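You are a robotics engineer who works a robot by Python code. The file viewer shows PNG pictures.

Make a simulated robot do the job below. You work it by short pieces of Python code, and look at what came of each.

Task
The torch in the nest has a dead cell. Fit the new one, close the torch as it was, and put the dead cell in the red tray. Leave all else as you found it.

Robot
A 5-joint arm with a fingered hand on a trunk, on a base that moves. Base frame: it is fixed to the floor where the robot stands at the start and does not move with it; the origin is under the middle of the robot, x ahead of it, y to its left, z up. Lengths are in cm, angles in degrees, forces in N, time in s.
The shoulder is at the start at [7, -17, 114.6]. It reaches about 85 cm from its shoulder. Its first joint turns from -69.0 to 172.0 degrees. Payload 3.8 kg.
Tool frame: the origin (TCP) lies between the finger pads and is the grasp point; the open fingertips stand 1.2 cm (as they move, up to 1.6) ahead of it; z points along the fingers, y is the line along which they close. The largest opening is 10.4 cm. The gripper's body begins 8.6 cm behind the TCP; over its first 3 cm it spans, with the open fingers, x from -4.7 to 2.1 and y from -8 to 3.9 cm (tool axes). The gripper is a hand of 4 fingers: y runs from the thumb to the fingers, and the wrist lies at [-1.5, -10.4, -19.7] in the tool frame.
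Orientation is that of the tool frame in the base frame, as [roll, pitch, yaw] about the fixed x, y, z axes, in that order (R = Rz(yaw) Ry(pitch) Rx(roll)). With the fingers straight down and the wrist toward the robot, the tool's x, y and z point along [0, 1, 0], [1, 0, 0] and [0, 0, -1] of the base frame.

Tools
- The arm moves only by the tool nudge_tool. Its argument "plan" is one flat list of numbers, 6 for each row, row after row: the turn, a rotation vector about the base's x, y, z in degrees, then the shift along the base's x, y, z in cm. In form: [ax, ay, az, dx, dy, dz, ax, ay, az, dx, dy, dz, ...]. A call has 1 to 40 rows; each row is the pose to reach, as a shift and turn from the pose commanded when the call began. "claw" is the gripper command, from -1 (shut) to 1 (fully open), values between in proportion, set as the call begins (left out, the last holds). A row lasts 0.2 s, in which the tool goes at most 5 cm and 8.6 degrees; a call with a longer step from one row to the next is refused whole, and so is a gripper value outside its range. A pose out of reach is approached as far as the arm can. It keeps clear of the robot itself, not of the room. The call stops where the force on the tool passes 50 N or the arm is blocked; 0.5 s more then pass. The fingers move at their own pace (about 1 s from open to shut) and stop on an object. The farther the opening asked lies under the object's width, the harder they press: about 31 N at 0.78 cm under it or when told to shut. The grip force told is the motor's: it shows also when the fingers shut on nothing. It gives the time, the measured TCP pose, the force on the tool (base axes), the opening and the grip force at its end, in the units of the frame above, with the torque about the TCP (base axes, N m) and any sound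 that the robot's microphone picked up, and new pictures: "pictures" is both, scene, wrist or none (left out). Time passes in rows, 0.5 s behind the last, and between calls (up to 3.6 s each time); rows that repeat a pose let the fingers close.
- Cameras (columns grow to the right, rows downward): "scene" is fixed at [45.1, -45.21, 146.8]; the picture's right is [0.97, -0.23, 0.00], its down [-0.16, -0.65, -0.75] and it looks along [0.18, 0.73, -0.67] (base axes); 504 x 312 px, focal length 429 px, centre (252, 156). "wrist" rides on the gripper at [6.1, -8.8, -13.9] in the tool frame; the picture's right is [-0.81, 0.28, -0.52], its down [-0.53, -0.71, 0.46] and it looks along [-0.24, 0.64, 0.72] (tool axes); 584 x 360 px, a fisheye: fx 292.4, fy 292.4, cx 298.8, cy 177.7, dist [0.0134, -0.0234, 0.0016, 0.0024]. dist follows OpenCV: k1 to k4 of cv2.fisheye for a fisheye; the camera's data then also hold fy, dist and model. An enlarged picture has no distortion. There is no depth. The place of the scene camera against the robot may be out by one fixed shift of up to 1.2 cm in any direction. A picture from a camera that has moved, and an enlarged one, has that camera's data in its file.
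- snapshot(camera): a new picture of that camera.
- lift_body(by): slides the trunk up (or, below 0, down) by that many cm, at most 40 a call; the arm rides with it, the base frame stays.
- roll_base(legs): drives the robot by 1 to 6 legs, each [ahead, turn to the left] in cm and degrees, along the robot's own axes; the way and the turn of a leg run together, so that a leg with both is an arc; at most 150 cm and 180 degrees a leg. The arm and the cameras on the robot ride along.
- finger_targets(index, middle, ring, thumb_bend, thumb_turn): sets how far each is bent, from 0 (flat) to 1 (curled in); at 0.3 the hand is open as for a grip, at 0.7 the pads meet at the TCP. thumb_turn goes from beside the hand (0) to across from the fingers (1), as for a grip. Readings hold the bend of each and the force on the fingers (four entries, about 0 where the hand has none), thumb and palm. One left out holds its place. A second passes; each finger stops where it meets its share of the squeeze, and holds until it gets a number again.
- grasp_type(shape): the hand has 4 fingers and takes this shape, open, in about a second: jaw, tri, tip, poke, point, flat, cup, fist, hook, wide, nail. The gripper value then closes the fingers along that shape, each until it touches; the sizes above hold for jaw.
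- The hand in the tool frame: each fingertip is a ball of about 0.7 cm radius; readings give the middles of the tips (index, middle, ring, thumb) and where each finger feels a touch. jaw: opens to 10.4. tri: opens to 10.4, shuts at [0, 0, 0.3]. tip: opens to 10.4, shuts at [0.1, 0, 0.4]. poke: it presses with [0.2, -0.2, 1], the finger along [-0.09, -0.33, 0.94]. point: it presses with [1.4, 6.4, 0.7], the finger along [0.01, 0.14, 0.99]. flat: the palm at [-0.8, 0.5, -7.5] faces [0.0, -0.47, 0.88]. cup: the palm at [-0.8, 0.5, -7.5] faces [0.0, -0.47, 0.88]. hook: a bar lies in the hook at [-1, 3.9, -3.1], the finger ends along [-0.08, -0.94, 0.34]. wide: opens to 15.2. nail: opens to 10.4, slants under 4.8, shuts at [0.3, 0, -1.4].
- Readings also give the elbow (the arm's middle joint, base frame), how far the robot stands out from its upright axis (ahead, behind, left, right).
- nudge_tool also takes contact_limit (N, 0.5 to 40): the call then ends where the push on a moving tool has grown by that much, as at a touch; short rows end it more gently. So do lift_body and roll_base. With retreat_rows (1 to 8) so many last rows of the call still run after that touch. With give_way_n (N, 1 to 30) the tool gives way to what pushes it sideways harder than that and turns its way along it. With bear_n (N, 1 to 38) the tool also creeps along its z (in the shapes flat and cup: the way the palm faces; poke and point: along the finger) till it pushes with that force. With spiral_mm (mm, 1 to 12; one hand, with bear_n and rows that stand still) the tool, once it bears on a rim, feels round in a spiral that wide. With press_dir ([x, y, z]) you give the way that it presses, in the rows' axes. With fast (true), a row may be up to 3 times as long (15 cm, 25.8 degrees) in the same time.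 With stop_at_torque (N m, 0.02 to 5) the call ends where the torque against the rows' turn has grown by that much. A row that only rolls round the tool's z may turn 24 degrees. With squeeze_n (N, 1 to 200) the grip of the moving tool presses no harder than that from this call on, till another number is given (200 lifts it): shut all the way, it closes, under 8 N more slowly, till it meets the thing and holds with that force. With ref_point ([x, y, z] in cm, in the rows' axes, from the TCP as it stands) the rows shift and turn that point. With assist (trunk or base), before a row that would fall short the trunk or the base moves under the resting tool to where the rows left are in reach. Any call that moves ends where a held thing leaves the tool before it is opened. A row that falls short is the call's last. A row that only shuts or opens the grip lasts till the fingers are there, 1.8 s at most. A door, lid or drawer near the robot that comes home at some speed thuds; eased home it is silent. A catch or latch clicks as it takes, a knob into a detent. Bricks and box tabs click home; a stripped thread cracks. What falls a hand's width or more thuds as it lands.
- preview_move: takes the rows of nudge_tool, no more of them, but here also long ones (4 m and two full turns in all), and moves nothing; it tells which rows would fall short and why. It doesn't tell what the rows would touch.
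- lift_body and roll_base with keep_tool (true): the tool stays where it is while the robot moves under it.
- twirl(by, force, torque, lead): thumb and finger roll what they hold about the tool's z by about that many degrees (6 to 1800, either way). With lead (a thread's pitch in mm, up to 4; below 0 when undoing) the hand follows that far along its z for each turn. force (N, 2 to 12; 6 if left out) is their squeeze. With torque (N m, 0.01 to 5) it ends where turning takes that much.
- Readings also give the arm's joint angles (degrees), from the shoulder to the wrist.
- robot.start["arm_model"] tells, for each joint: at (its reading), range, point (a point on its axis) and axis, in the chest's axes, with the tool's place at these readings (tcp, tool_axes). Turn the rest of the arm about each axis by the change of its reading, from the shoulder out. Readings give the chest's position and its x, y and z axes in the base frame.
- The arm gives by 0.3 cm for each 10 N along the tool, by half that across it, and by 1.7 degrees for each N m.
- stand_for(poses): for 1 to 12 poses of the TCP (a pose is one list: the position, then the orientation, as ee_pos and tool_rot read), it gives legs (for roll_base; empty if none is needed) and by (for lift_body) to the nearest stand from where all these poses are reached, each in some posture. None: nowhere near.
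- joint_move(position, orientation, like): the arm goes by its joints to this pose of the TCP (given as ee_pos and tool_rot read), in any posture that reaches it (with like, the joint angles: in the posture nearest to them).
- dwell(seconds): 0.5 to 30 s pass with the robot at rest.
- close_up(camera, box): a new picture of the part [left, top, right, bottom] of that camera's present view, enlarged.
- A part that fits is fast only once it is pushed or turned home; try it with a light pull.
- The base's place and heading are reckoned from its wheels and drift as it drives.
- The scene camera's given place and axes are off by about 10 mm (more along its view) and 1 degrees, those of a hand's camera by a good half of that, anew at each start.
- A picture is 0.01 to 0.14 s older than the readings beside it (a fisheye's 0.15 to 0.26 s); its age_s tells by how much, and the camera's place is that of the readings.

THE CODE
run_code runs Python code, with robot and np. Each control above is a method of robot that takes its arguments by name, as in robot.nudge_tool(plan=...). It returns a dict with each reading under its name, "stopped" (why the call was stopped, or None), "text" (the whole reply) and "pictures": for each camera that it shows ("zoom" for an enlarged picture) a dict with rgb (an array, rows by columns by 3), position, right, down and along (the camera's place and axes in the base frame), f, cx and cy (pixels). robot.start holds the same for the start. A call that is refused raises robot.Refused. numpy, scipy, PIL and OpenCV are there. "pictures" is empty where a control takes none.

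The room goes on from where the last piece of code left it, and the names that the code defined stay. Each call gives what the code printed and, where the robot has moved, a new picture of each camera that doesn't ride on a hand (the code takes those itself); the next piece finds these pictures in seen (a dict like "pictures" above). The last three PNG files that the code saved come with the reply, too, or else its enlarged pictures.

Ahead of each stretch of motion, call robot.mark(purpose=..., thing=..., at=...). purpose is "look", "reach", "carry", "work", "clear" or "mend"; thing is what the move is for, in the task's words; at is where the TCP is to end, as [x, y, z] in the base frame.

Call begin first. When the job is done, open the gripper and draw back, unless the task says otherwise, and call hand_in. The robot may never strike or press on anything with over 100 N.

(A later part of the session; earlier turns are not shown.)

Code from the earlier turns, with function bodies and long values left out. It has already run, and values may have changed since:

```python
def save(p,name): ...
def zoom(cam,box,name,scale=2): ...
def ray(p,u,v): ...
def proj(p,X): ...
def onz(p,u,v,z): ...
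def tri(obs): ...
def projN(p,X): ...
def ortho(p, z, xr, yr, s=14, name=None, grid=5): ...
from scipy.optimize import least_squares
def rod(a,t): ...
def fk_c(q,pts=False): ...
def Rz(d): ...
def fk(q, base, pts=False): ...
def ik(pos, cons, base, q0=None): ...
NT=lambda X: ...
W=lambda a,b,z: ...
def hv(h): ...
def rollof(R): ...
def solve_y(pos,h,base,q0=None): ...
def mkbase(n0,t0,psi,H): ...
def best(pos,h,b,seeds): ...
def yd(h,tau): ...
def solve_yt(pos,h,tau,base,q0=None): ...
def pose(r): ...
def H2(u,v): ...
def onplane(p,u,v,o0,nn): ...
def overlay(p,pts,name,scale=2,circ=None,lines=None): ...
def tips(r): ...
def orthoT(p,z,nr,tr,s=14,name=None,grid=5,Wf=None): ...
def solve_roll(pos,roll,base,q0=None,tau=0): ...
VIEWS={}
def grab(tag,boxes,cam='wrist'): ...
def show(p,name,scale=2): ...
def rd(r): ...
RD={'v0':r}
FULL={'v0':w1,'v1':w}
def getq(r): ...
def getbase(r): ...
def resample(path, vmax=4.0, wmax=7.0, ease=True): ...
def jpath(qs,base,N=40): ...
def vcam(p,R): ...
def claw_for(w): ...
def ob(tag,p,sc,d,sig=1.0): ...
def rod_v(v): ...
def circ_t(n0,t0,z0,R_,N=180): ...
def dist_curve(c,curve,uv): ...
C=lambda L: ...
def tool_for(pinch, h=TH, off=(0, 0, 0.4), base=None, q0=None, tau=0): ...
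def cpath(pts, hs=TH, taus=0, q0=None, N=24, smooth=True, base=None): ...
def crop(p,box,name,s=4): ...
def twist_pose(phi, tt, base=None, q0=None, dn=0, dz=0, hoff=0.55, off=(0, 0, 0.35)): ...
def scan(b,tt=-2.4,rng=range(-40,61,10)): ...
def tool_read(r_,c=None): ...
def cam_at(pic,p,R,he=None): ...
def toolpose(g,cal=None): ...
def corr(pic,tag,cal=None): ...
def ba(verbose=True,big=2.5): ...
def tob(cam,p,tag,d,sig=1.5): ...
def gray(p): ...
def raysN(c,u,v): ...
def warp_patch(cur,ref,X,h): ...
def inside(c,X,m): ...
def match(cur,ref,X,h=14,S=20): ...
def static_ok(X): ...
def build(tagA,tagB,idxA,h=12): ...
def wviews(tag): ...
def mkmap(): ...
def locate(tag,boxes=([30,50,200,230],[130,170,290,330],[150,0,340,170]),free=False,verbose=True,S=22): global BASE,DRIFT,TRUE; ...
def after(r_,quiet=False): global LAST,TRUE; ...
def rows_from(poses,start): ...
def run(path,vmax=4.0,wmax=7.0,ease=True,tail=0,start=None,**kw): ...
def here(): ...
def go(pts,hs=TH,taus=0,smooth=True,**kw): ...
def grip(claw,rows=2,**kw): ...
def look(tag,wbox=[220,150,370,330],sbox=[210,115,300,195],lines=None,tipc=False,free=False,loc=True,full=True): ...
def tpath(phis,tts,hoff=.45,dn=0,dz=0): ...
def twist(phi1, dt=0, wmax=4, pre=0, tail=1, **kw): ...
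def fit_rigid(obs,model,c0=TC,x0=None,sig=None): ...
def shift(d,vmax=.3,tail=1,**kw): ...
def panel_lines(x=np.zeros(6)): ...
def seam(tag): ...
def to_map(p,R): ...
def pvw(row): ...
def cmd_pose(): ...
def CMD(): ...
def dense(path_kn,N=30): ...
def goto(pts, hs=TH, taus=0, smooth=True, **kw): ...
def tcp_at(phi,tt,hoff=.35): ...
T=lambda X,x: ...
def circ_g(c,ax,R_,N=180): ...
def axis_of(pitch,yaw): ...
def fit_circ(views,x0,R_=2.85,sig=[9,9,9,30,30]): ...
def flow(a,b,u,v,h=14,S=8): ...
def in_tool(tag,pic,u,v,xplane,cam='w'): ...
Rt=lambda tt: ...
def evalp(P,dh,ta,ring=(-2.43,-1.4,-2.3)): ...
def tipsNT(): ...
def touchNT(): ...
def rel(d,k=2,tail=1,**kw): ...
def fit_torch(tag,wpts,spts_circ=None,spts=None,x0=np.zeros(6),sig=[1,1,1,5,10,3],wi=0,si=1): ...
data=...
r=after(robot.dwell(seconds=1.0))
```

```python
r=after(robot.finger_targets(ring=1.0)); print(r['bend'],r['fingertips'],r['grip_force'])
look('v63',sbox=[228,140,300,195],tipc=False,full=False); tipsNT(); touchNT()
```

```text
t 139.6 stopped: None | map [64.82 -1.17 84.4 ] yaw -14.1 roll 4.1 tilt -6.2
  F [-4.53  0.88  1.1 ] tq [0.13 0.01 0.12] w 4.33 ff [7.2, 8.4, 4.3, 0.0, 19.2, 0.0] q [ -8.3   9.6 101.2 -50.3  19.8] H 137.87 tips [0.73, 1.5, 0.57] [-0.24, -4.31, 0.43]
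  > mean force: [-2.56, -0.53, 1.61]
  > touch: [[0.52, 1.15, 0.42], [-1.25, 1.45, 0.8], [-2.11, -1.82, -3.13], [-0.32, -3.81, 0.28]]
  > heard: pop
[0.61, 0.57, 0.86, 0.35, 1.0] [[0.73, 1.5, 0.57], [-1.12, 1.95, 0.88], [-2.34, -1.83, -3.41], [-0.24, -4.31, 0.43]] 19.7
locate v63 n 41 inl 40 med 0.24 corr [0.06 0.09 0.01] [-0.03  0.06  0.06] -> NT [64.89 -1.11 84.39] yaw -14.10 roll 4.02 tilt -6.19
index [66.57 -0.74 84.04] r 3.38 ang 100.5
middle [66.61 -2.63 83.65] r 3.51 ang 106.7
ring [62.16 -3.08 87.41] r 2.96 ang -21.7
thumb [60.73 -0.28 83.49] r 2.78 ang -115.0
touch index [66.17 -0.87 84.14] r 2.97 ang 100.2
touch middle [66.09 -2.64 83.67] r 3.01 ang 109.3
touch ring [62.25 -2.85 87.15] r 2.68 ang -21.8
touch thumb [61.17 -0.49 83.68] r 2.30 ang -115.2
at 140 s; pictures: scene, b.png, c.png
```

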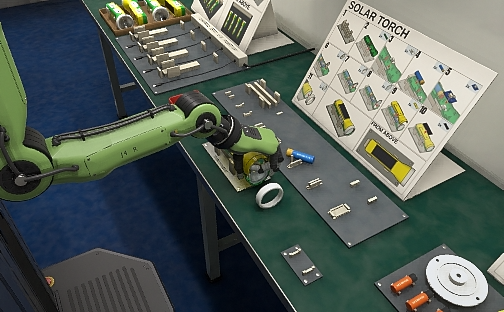

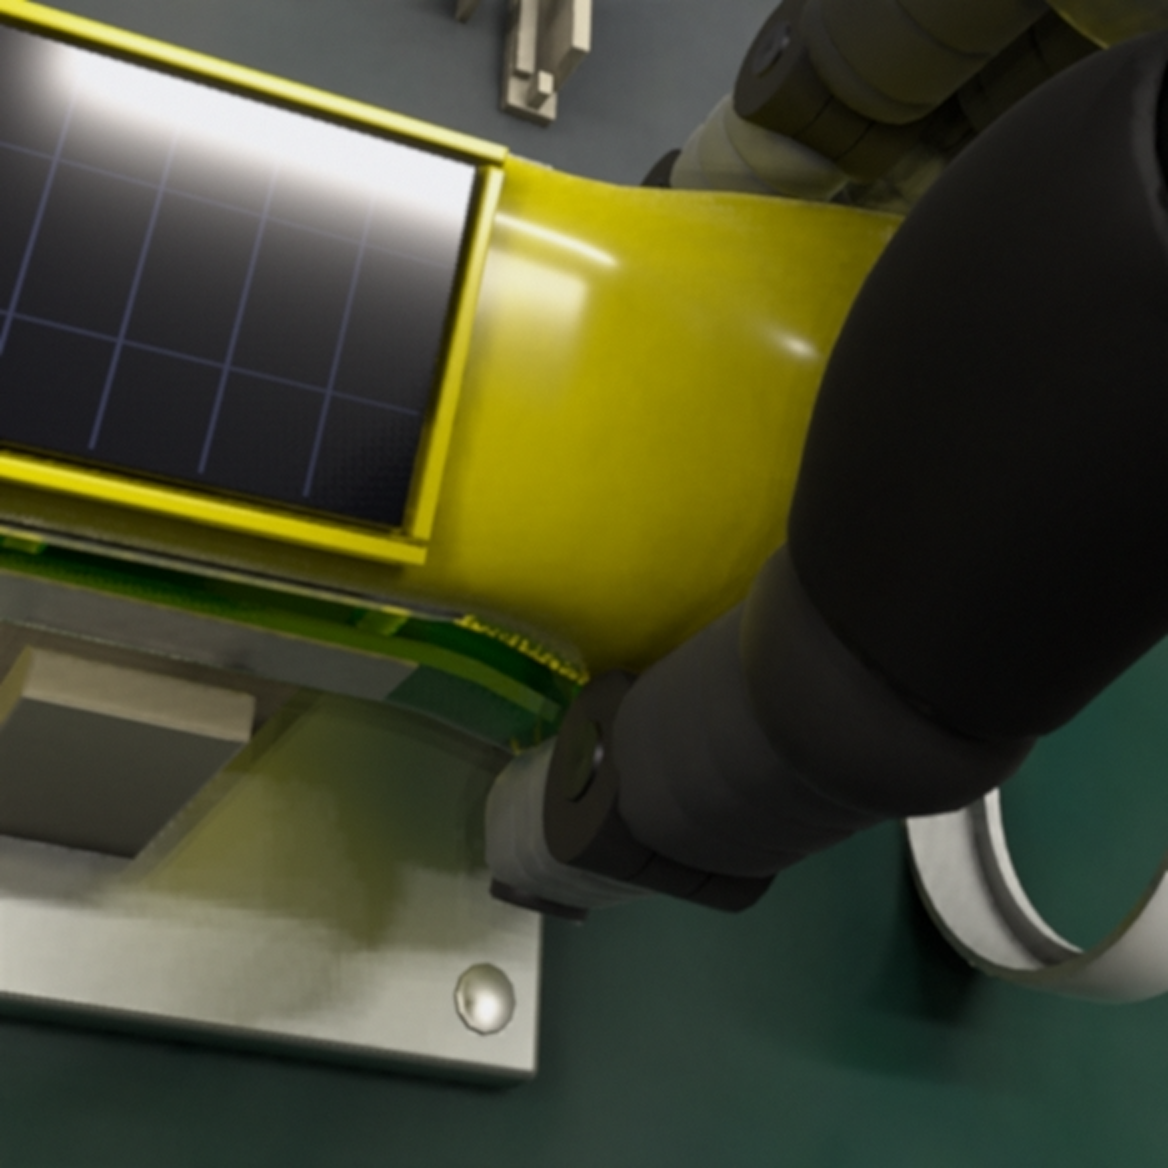

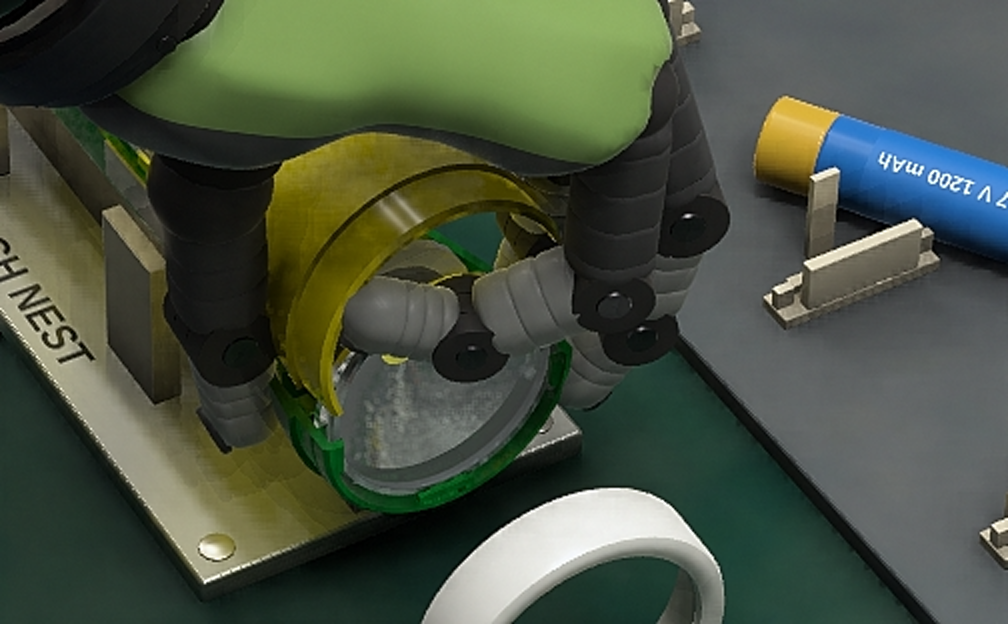

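```python
show(FULL['v63'],'a.png'); b=zoom('scene',[205,120,295,200],'b.png'); c_=zoom('wrist',[30,110,290,280],'c.png')
```

```text
at 140 s; pictures: a.png, b.png, c.png
```

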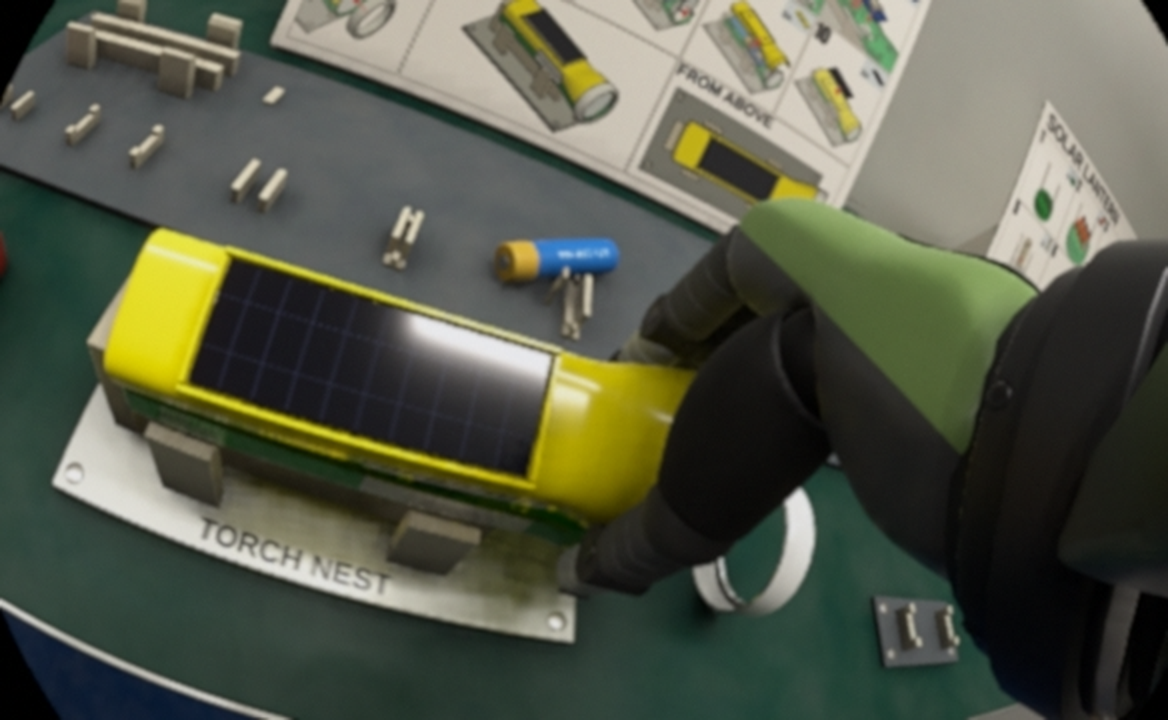

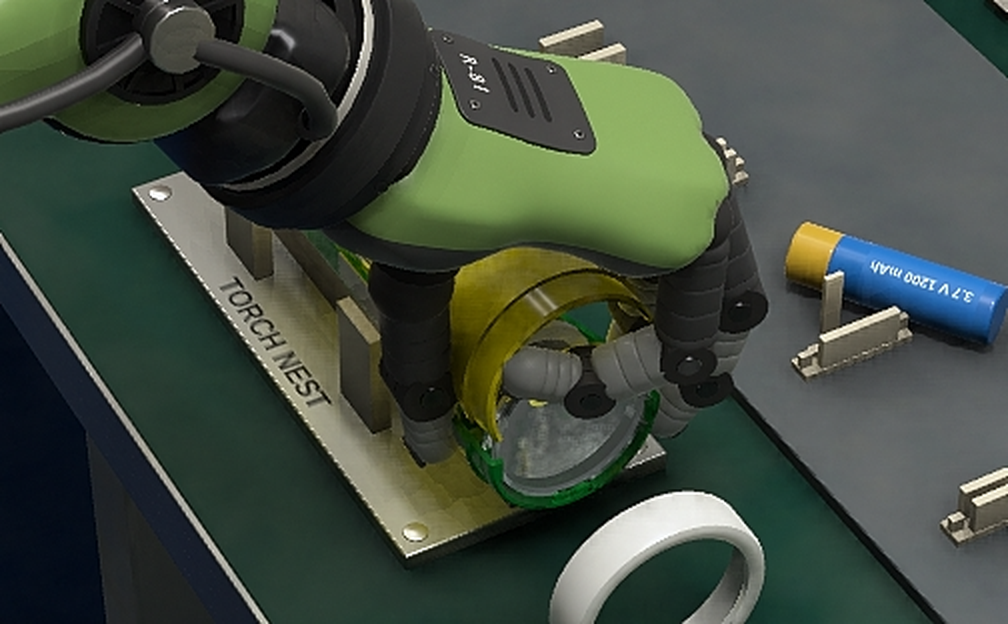

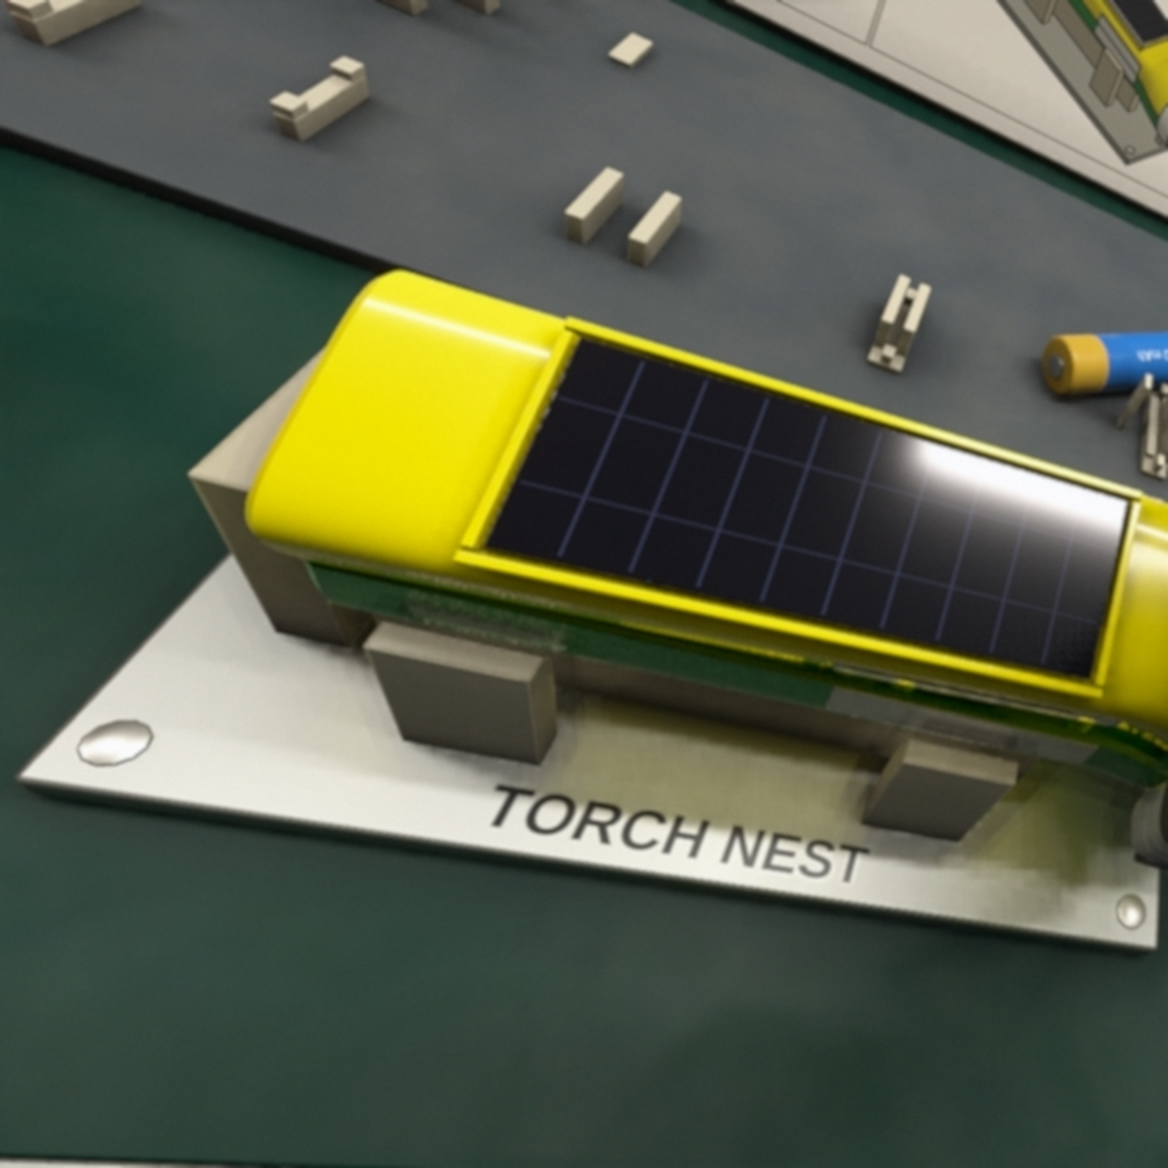

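```python
robot.mark(purpose='clear',thing='torch top shell (let it down loosely)',at=[float(x) for x in TRUE[0]])
r=after(robot.finger_targets(ring=.80)); print(r['bend'],r['fingertips'],r['grip_force'])
look('v64',sbox=[228,140,300,195],tipc=False,full=True); tipsNT(); touchNT()
```

```text
t 140.4 stopped: None | map [64.67 -1.31 84.44] yaw -14.1 roll 3.9 tilt -6.3
  F [-5.65  0.27  3.1 ] tq [0.07 0.03 0.22] w 4.34 ff [10.6, 10.9, 21.1, 0.0, 17.4, 0.1] q [ -8.4   9.7 101.5 -50.4  19.7] H 137.78 tips [0.69, 1.7, 0.7] [-0.33, -4.04, 0.35]
  > mean force: [-4.57, -0.3, 2.06]
  > touch: [[0.61, 1.46, 0.46], [-1.24, 1.71, 0.88], [-1.88, -1.51, -2.5], [-0.19, -3.61, 0.21]]
[0.59, 0.55, 0.85, 0.35, 1.0] [[0.69, 1.7, 0.7], [-1.08, 2.12, 1.01], [-2.2, -1.72, -3.14], [-0.33, -4.04, 0.35]] 29.8
locate v64 n 44 inl 41 med 0.23 corr [0.09 0.05 0.03] [-0.07  0.05  0.  ] -> NT [64.8  -1.29 84.47] yaw -14.02 roll 3.81 tilt -6.22
index [66.69 -1.   84.01] r 3.50 ang 100.7
middle [66.71 -2.81 83.63] r 3.61 ang 106.6
ring [62.24 -3.13 87.25] r 2.78 ang -21.2
thumb [60.87 -0.62 83.67] r 2.58 ang -112.7
touch index [66.41 -1.03 84.22] r 3.19 ang 98.0
touch middle [66.26 -2.87 83.7 ] r 3.16 ang 107.6
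touch ring [62.6  -2.85 86.66] r 2.11 ang -18.0
touch thumb [61.3  -0.6  83.86] r 2.11 ang -112.3
at 140 s; pictures: scene, a.png, b.png, c.png
```

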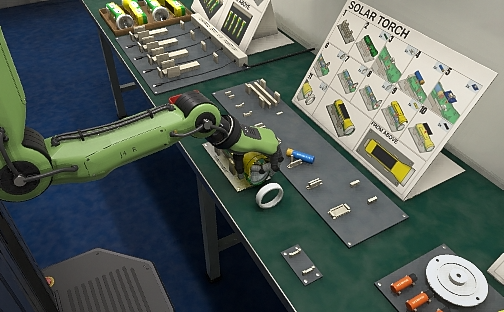

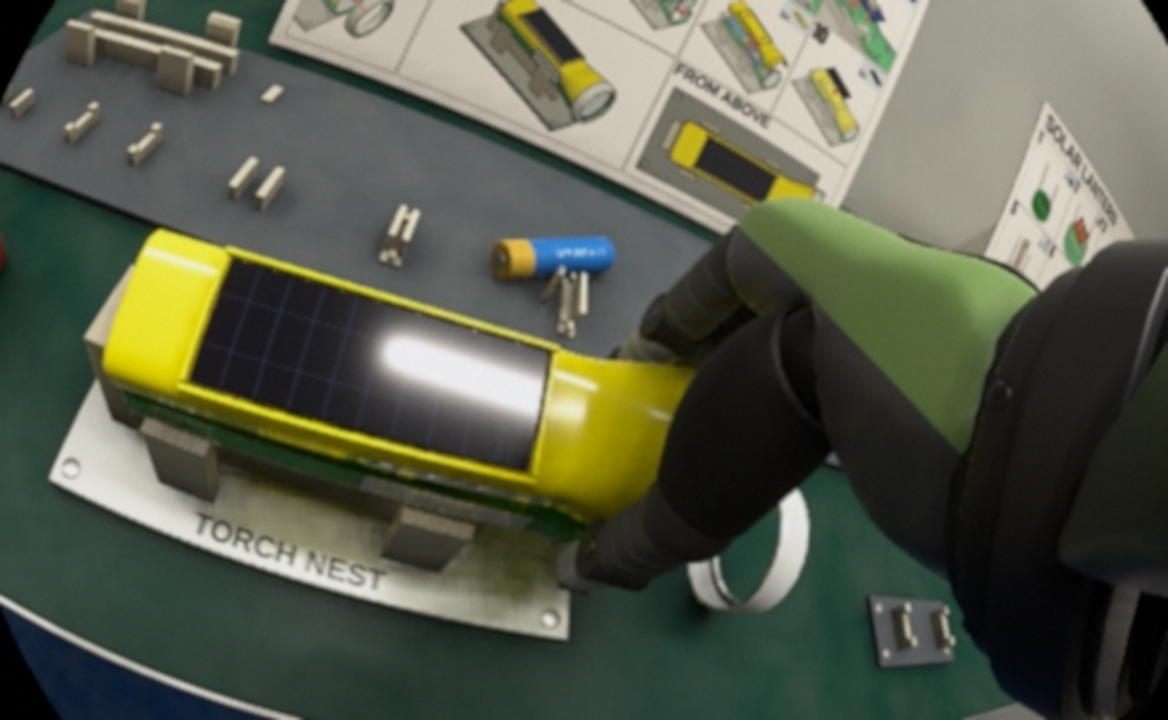

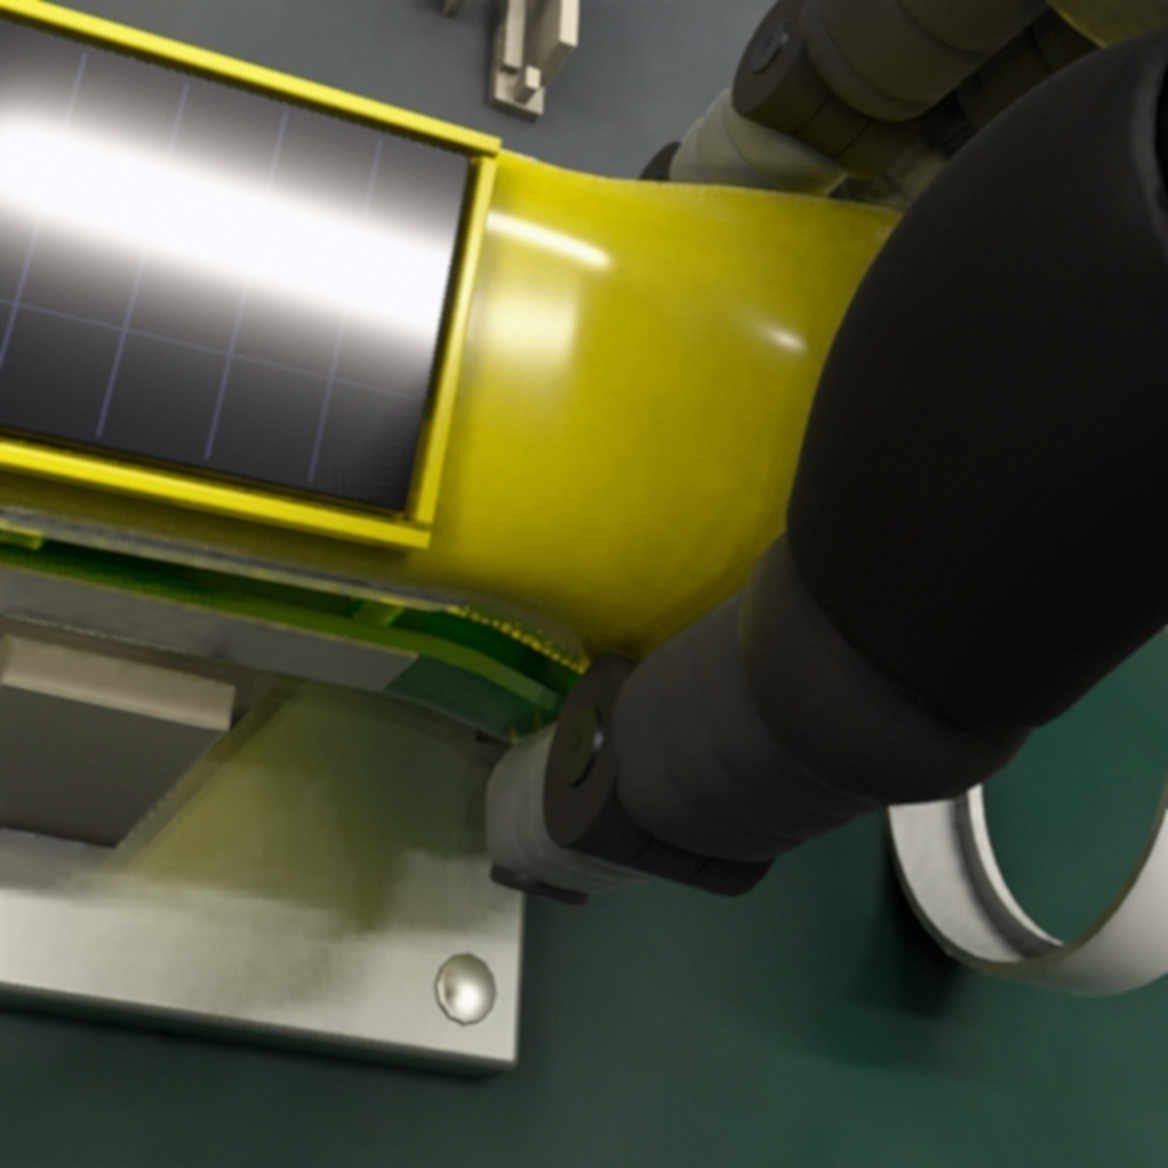

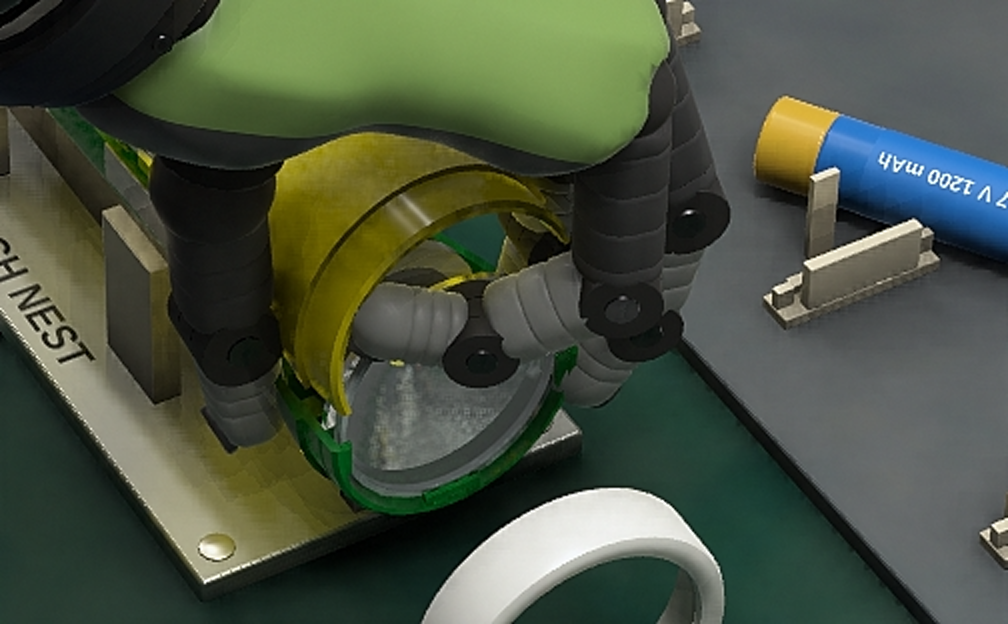

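```python
a=zoom('wrist',[30,90,310,290],'a.png'); b=zoom('scene',[236,146,278,186],'b.png'); VIEWS['v64']+=[a,b]; print(len(VIEWS['v64']))
```

```text
7
at 140 s; pictures: a.png, b.png
```

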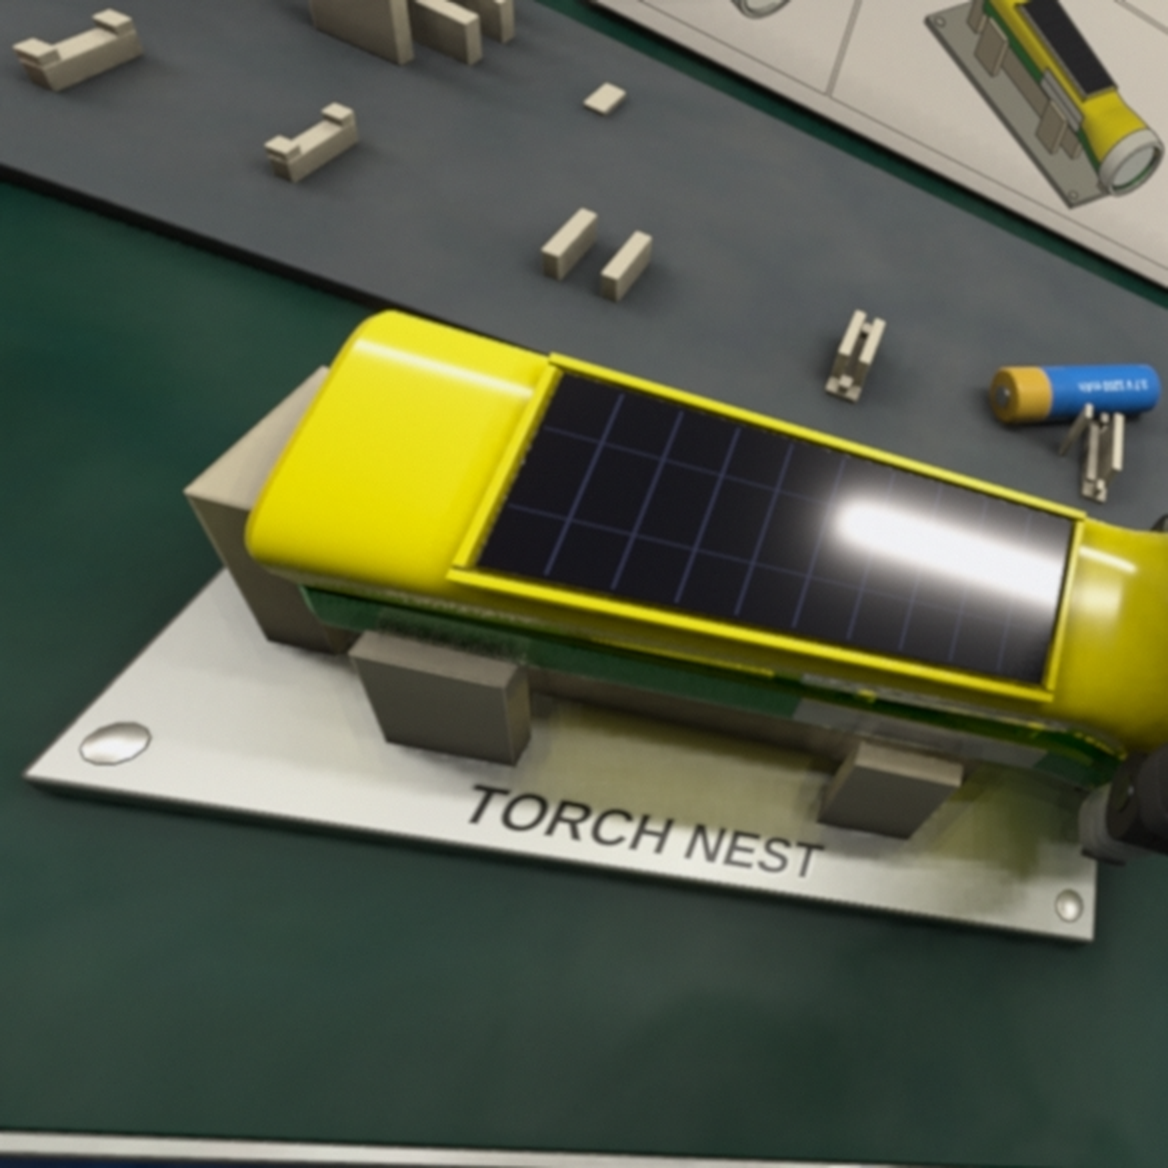

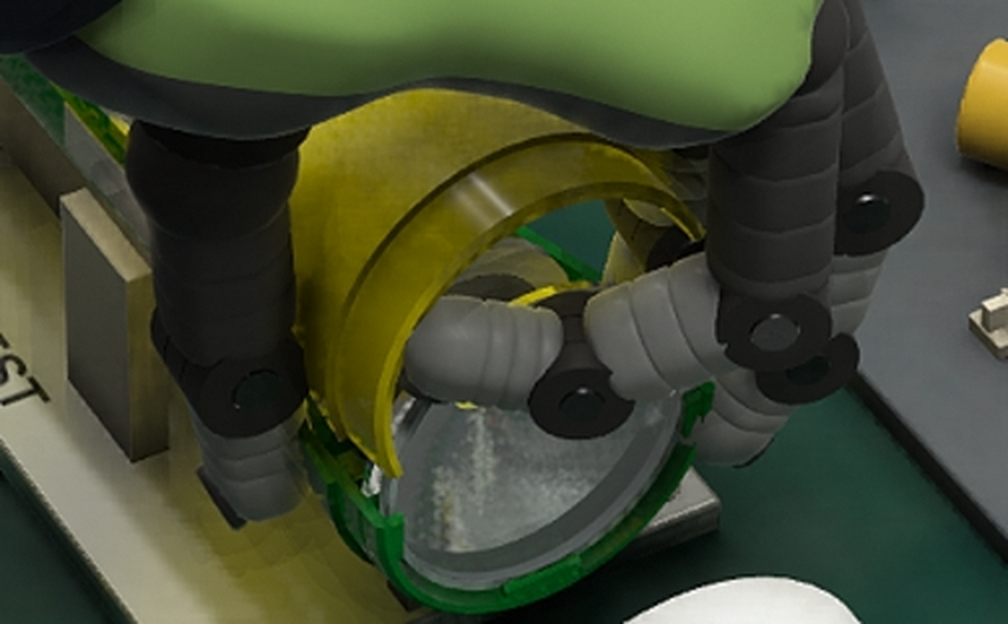

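```python
x=fit_torch('v64',[('pBN',476,568),('pBF',562,373),('pFF',1073,521),('pFN',1044,686)],[(-1.89,2.8,[(337,400),(343,310),(385,230),(450,175),(520,140),(590,135)]),(-2.94,2.65,[(385,470),(377,410),(400,325),(460,250),(530,200),(600,182),(665,197)])],x0=np.array([0,-.3,1.2,0,-20,0.]),sig=[2,2,3,10,60,6],wi=5,si=6)
XS=x
for nm,P in [('near front',(60.7,-2.94,84.66)),('far front',(65.9,-2.94,84.66)),('near t2',(61.4,2,84.66)),('near t7',(61.4,7,84.66)),('near tail',(61.4,14,84.66)),('far tail',(65.2,14,84.66)),('far t2',(65.2,2,84.66))]: print(nm,NT(T(W(*P),x)))
cs=corr(VIEWS['v64'][6],'s'); cw=corr(VIEWS['v64'][5],'v64')
pts=[(385,520),(392,570),(430,607),(490,612),(560,585),(640,525),(700,445),(713,388)]
def f(x): return np.r_[dist_curve(cs,[T(X,x) for X in circ_t(63.3,-2.94,84.66,2.65,90)],[H2(*p) for p in pts]),proj(cs,T(W(60.67,-2.94,84.66),x))-H2(384,522),proj(cs,T(W(65.93,-2.94,84.66),x))-H2(714,386),proj(cw,T(W(61.25,1.9,84.66),x))-H2(1046,748),proj(cw,T(W(61.25,6.66,84.66),x))-H2(798,700),x/[1,1,1,1,10,2]]
s=least_squares(f,np.zeros(6),loss='soft_l1'); XB=s.x; print('bottom',XB,np.abs(s.fun).max())
for nm,P in [('near front',(60.7,-2.94,84.66)),('near t2',(61.4,2,84.66)),('near tail',(61.4,14,84.66)),('front',(63.3,-2.94,84.66))]: print(nm,NT(T(W(*P),XB)))
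```

```text
x [  0.37  -0.19   1.65  -2.53 -21.97   2.72] res 5.991757652280025 front [63.68 -3.13 86.32] t4 [63.42  3.79 85.96] tail [63.04 13.97 85.43]
near front [61.28 -3.27 85.35]
far front [66.09 -2.99 87.29]
near t2 [61.74  1.69 85.36]
near t7 [61.55  6.68 85.1 ]
near tail [61.28 13.67 84.73]
far tail [64.8  13.88 86.15]
far t2 [65.26  1.9  86.78]
bottom [ 0.42 -0.27 -0.12  0.62  2.19  2.95] 1.4754779173144825
near front [61.14 -3.35 84.63]
near t2 [61.59  1.62 84.67]
near tail [60.97 13.6  84.81]
front [63.74 -3.21 84.54]
at 140 s; pictures: b.png, c.png
```

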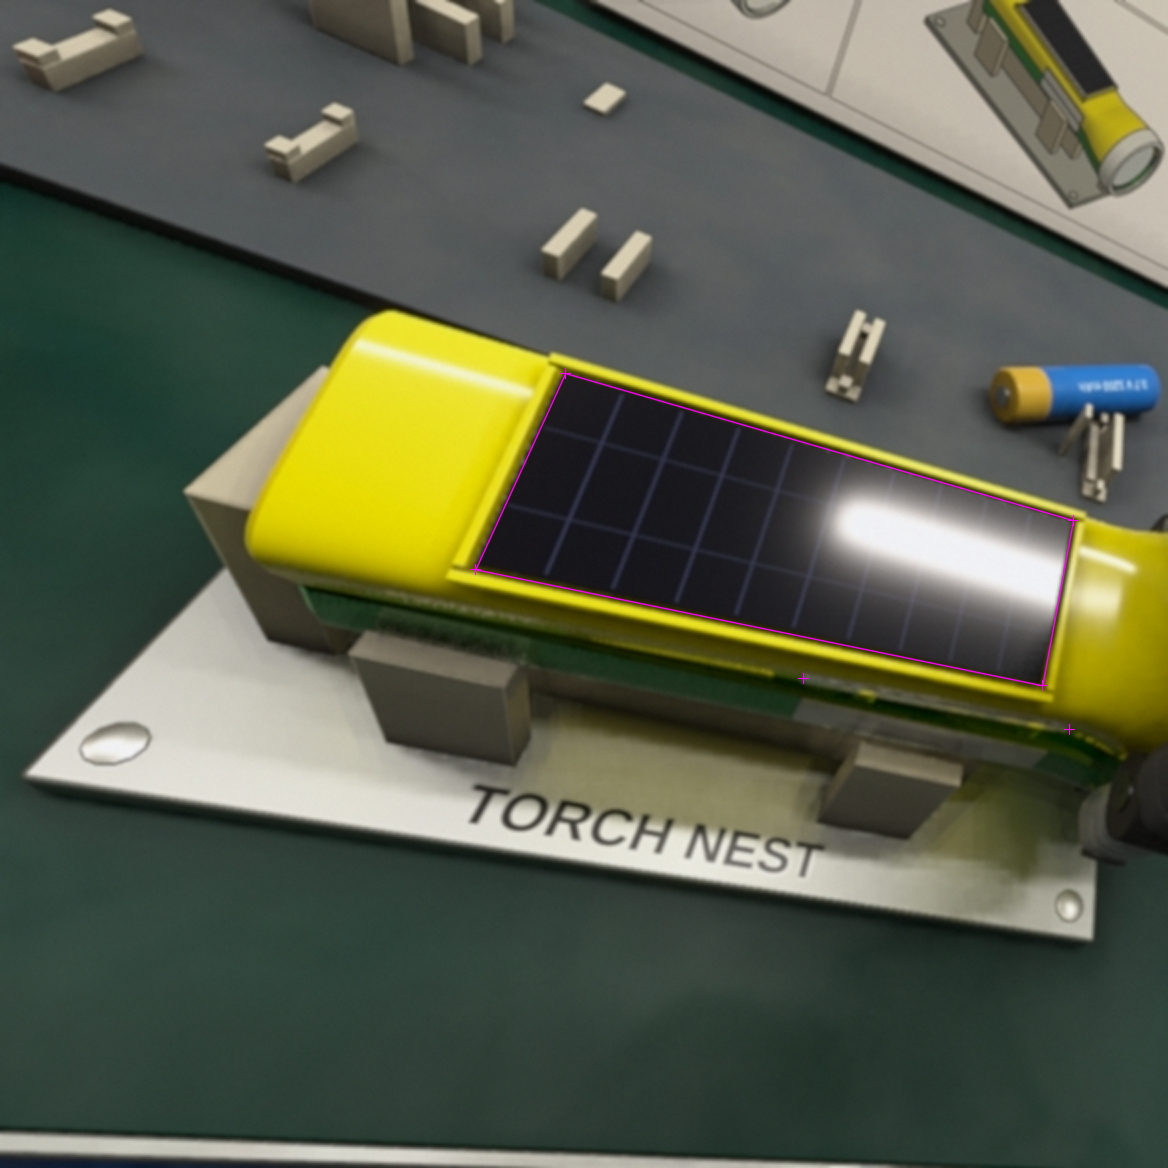

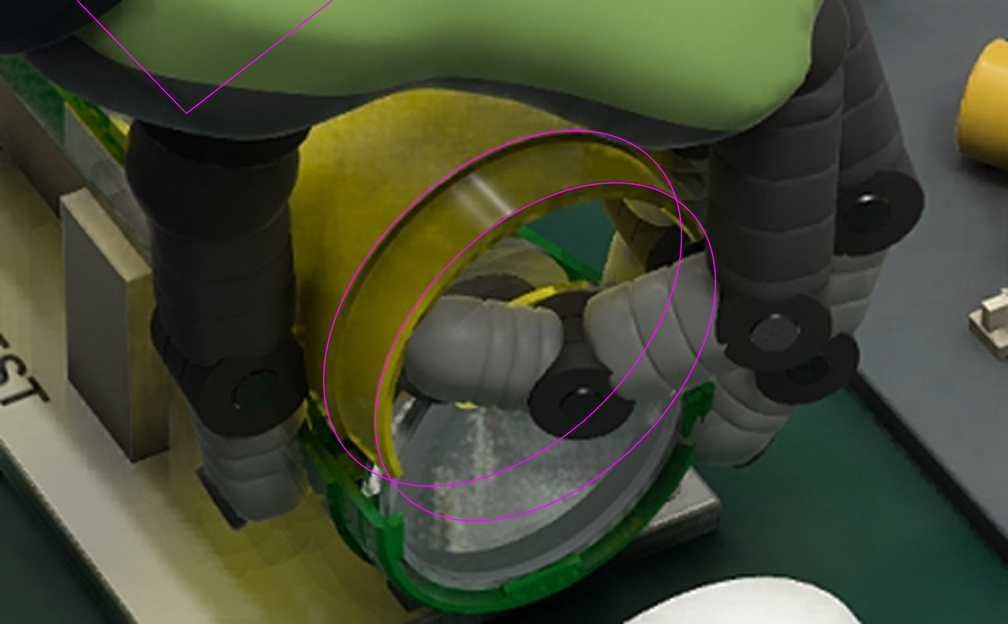

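```python
r=after(robot.finger_targets(index=.5,middle=.48,thumb_bend=.3,ring=.85)); print(r['bend'],r['fingertips'],r['grip_force'])
look('v65',sbox=[228,140,300,195],tipc=False,full=True); tipsNT(); touchNT()
```

```text
t 141.7 stopped: None | map [65.04 -1.58 84.37] yaw -14.3 roll 3.9 tilt -6.4
  F [-0.34 -0.11  0.1 ] tq [-0.02 -0.04  0.  ] w 7.74 ff [0.0, 0.0, 0.0, 0.0, 0.1, 0.0] q [ -8.2  10.  101.1 -50.2  20.1] H 137.83 tips [0.62, 3.35, 0.32] [-0.59, -5.93, 0.0]
  > mean force: [-1.58, -0.53, 0.7]
[0.5, 0.48, 0.85, 0.18, 1.0] [[0.62, 3.35, 0.32], [-1.05, 3.61, 0.41], [-2.43, -1.6, -3.17], [-0.59, -5.93, 0.0]] 0.0
locate v65 n 41 inl 39 med 0.26 corr [0.05 0.03 0.04] [-0.05  0.02  0.06] -> NT [65.05 -1.58 84.41] yaw -14.24 roll 3.82 tilt -6.36
index [68.46 -1.78 84.51] r 5.21 ang 91.7
middle [68.33 -3.46 84.34] r 5.09 ang 93.6
ring [62.54 -3.66 87.22] r 2.66 ang -15.6
thumb [59.19 -0.7  83.72] r 4.16 ang -103.1
at 142 s; pictures: scene, a.png, b.png, c.png
```

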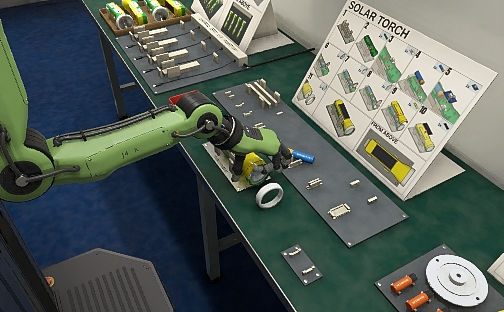

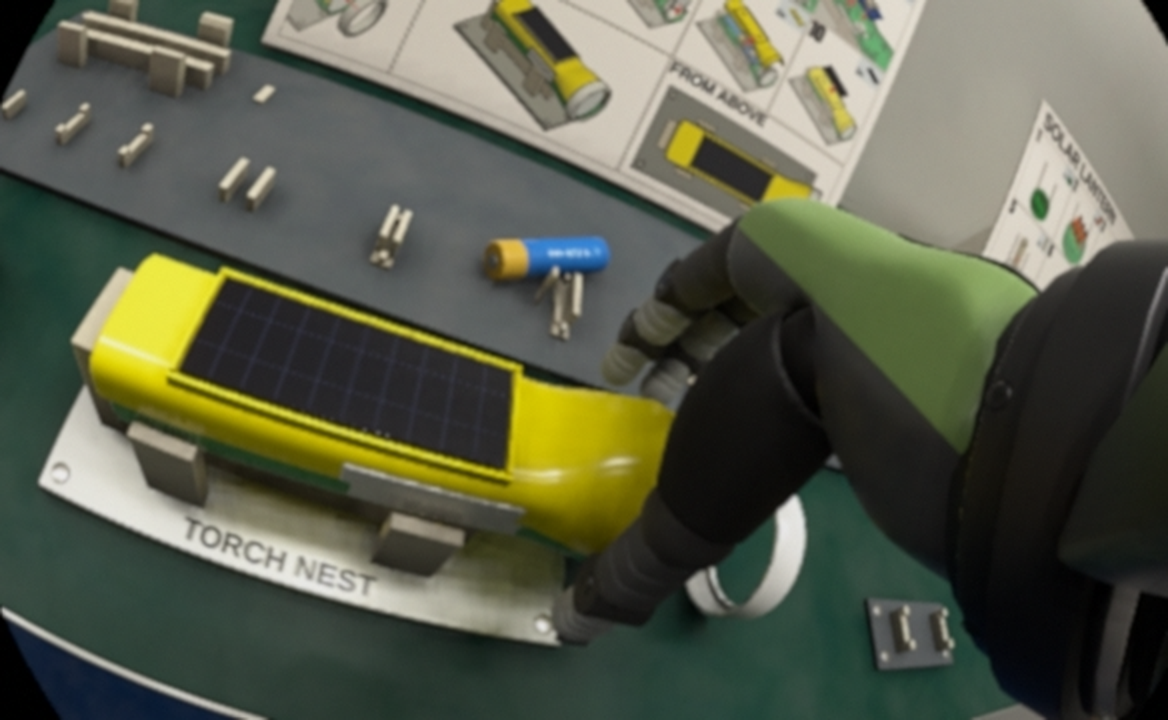

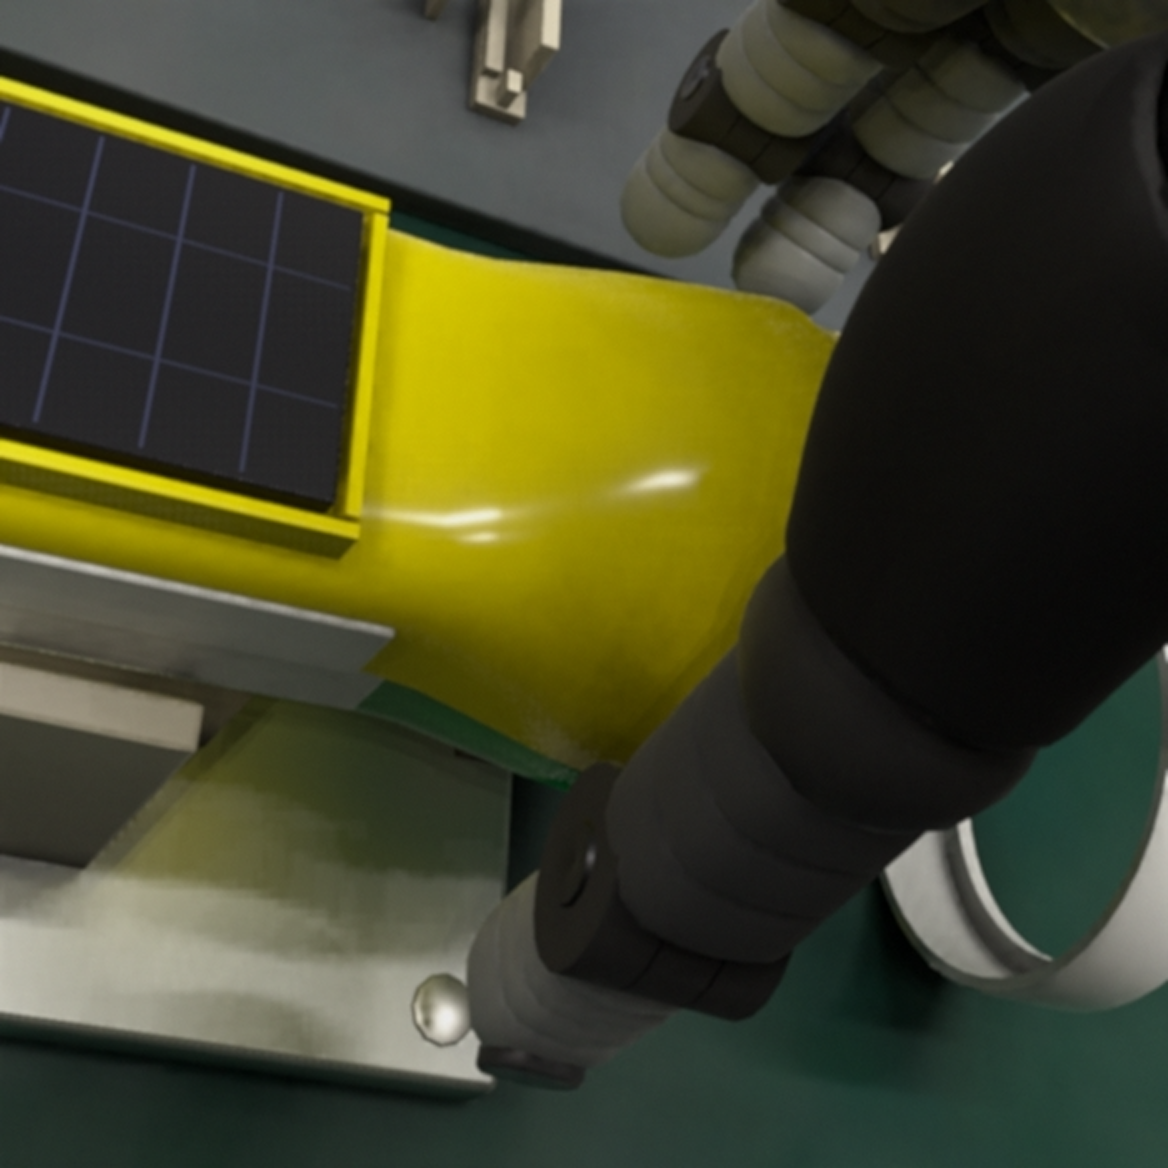

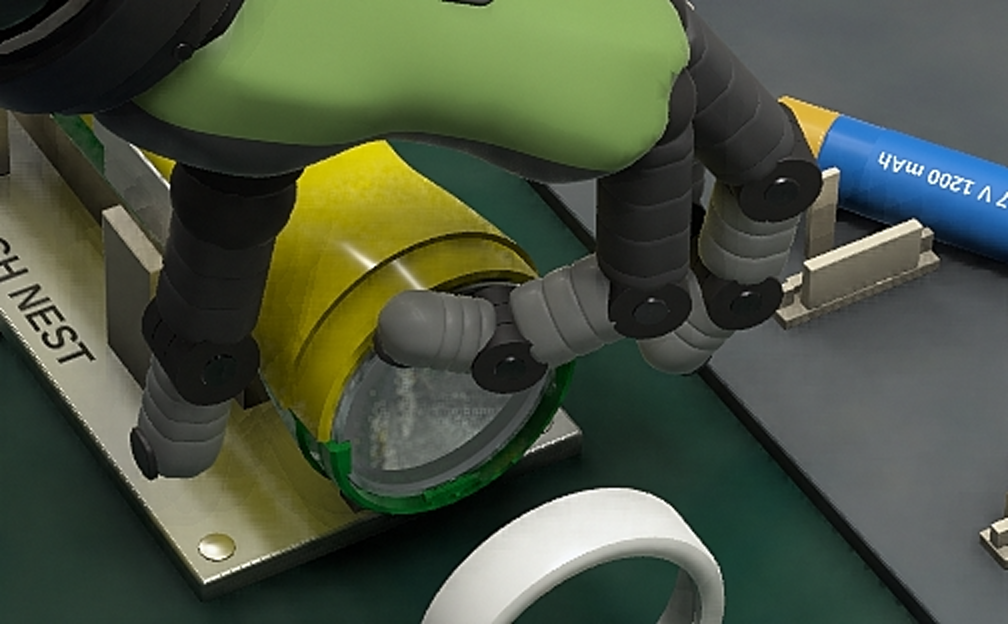

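```python
a=zoom('wrist',[30,90,310,290],'a.png'); VIEWS['v65']+=[a]
```

```text
at 142 s; pictures: a.png
```

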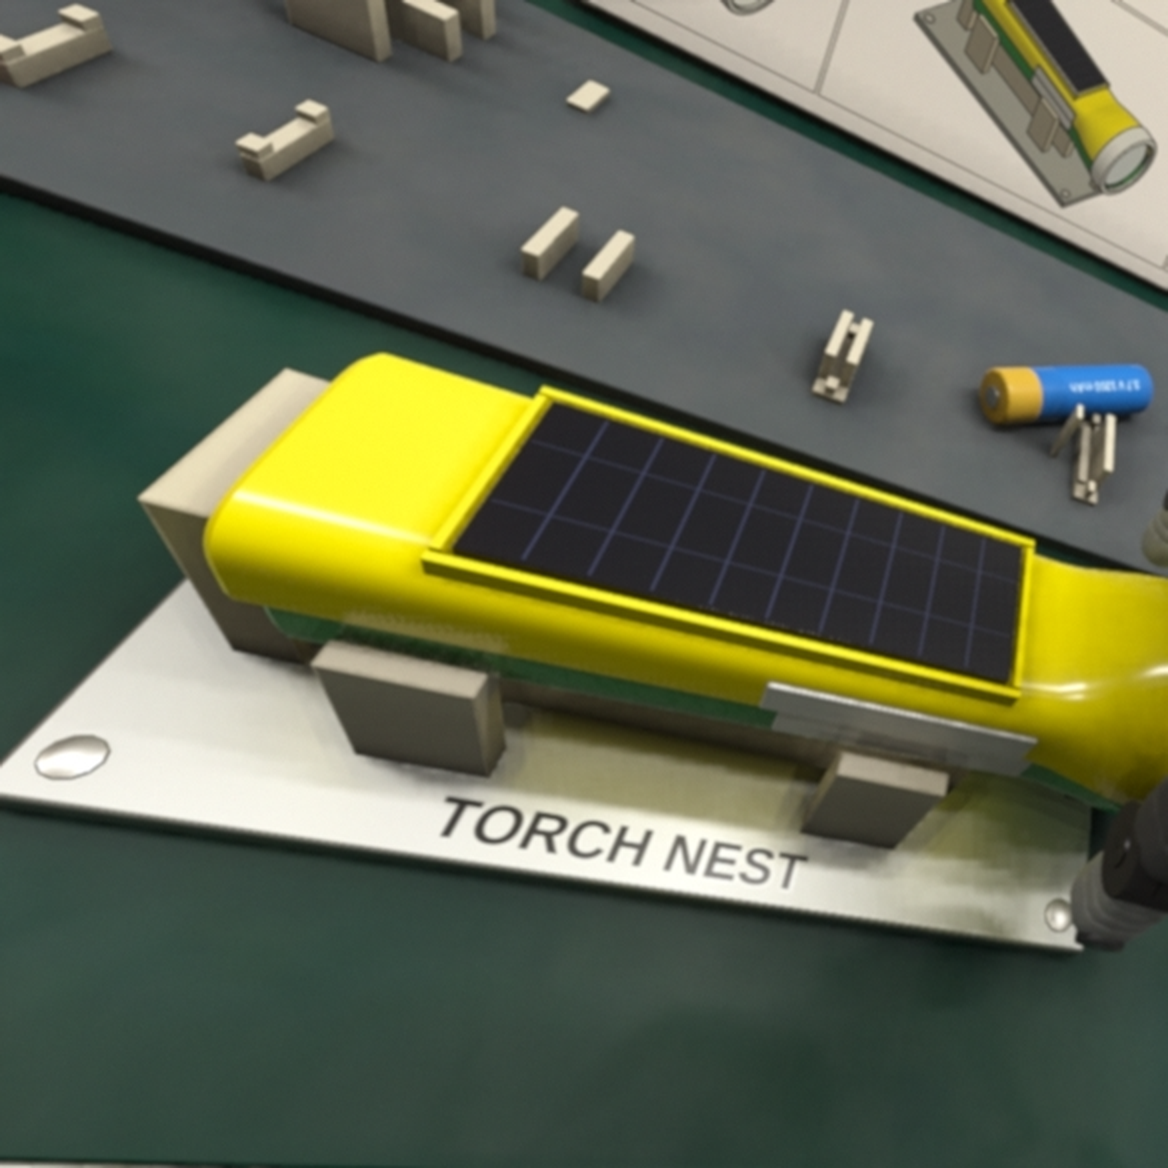

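```python
x=fit_torch('v65',[('pBN',452,551),('pBF',554,404),('pFF',1023,549),('pFN',1009,682),('gB',767,684),('gF',1036,741)],[(-1.89,2.8,[(294,395),(308,340),(350,285),(405,248),(465,232),(515,242)]),(-2.94,2.65,[(319,435),(326,385),(355,332),(470,275),(515,272)])],x0=np.array([.3,0,0,0,0,3.]),sig=[2,2,1,3,10,6],wi=5,si=1)
XS=x; print('pinch',NT(T(W(63.3,5.5,85.15),x)))
im=orthoT(corr(FULL['v45'],'v45'),80.65,(68,92),(-14,30),s=24,name='a.png')
```

```text
x [ 0.25 -0.04 -0.   -0.23  0.73  1.67] res 6.679331310260159 front [63.56 -2.98 84.66] t4 [63.35  3.96 84.63] tail [63.06 14.15 84.59]
pinch [63.32  5.46 85.12]
at 142 s; pictures: b.png, c.png, a.png
```

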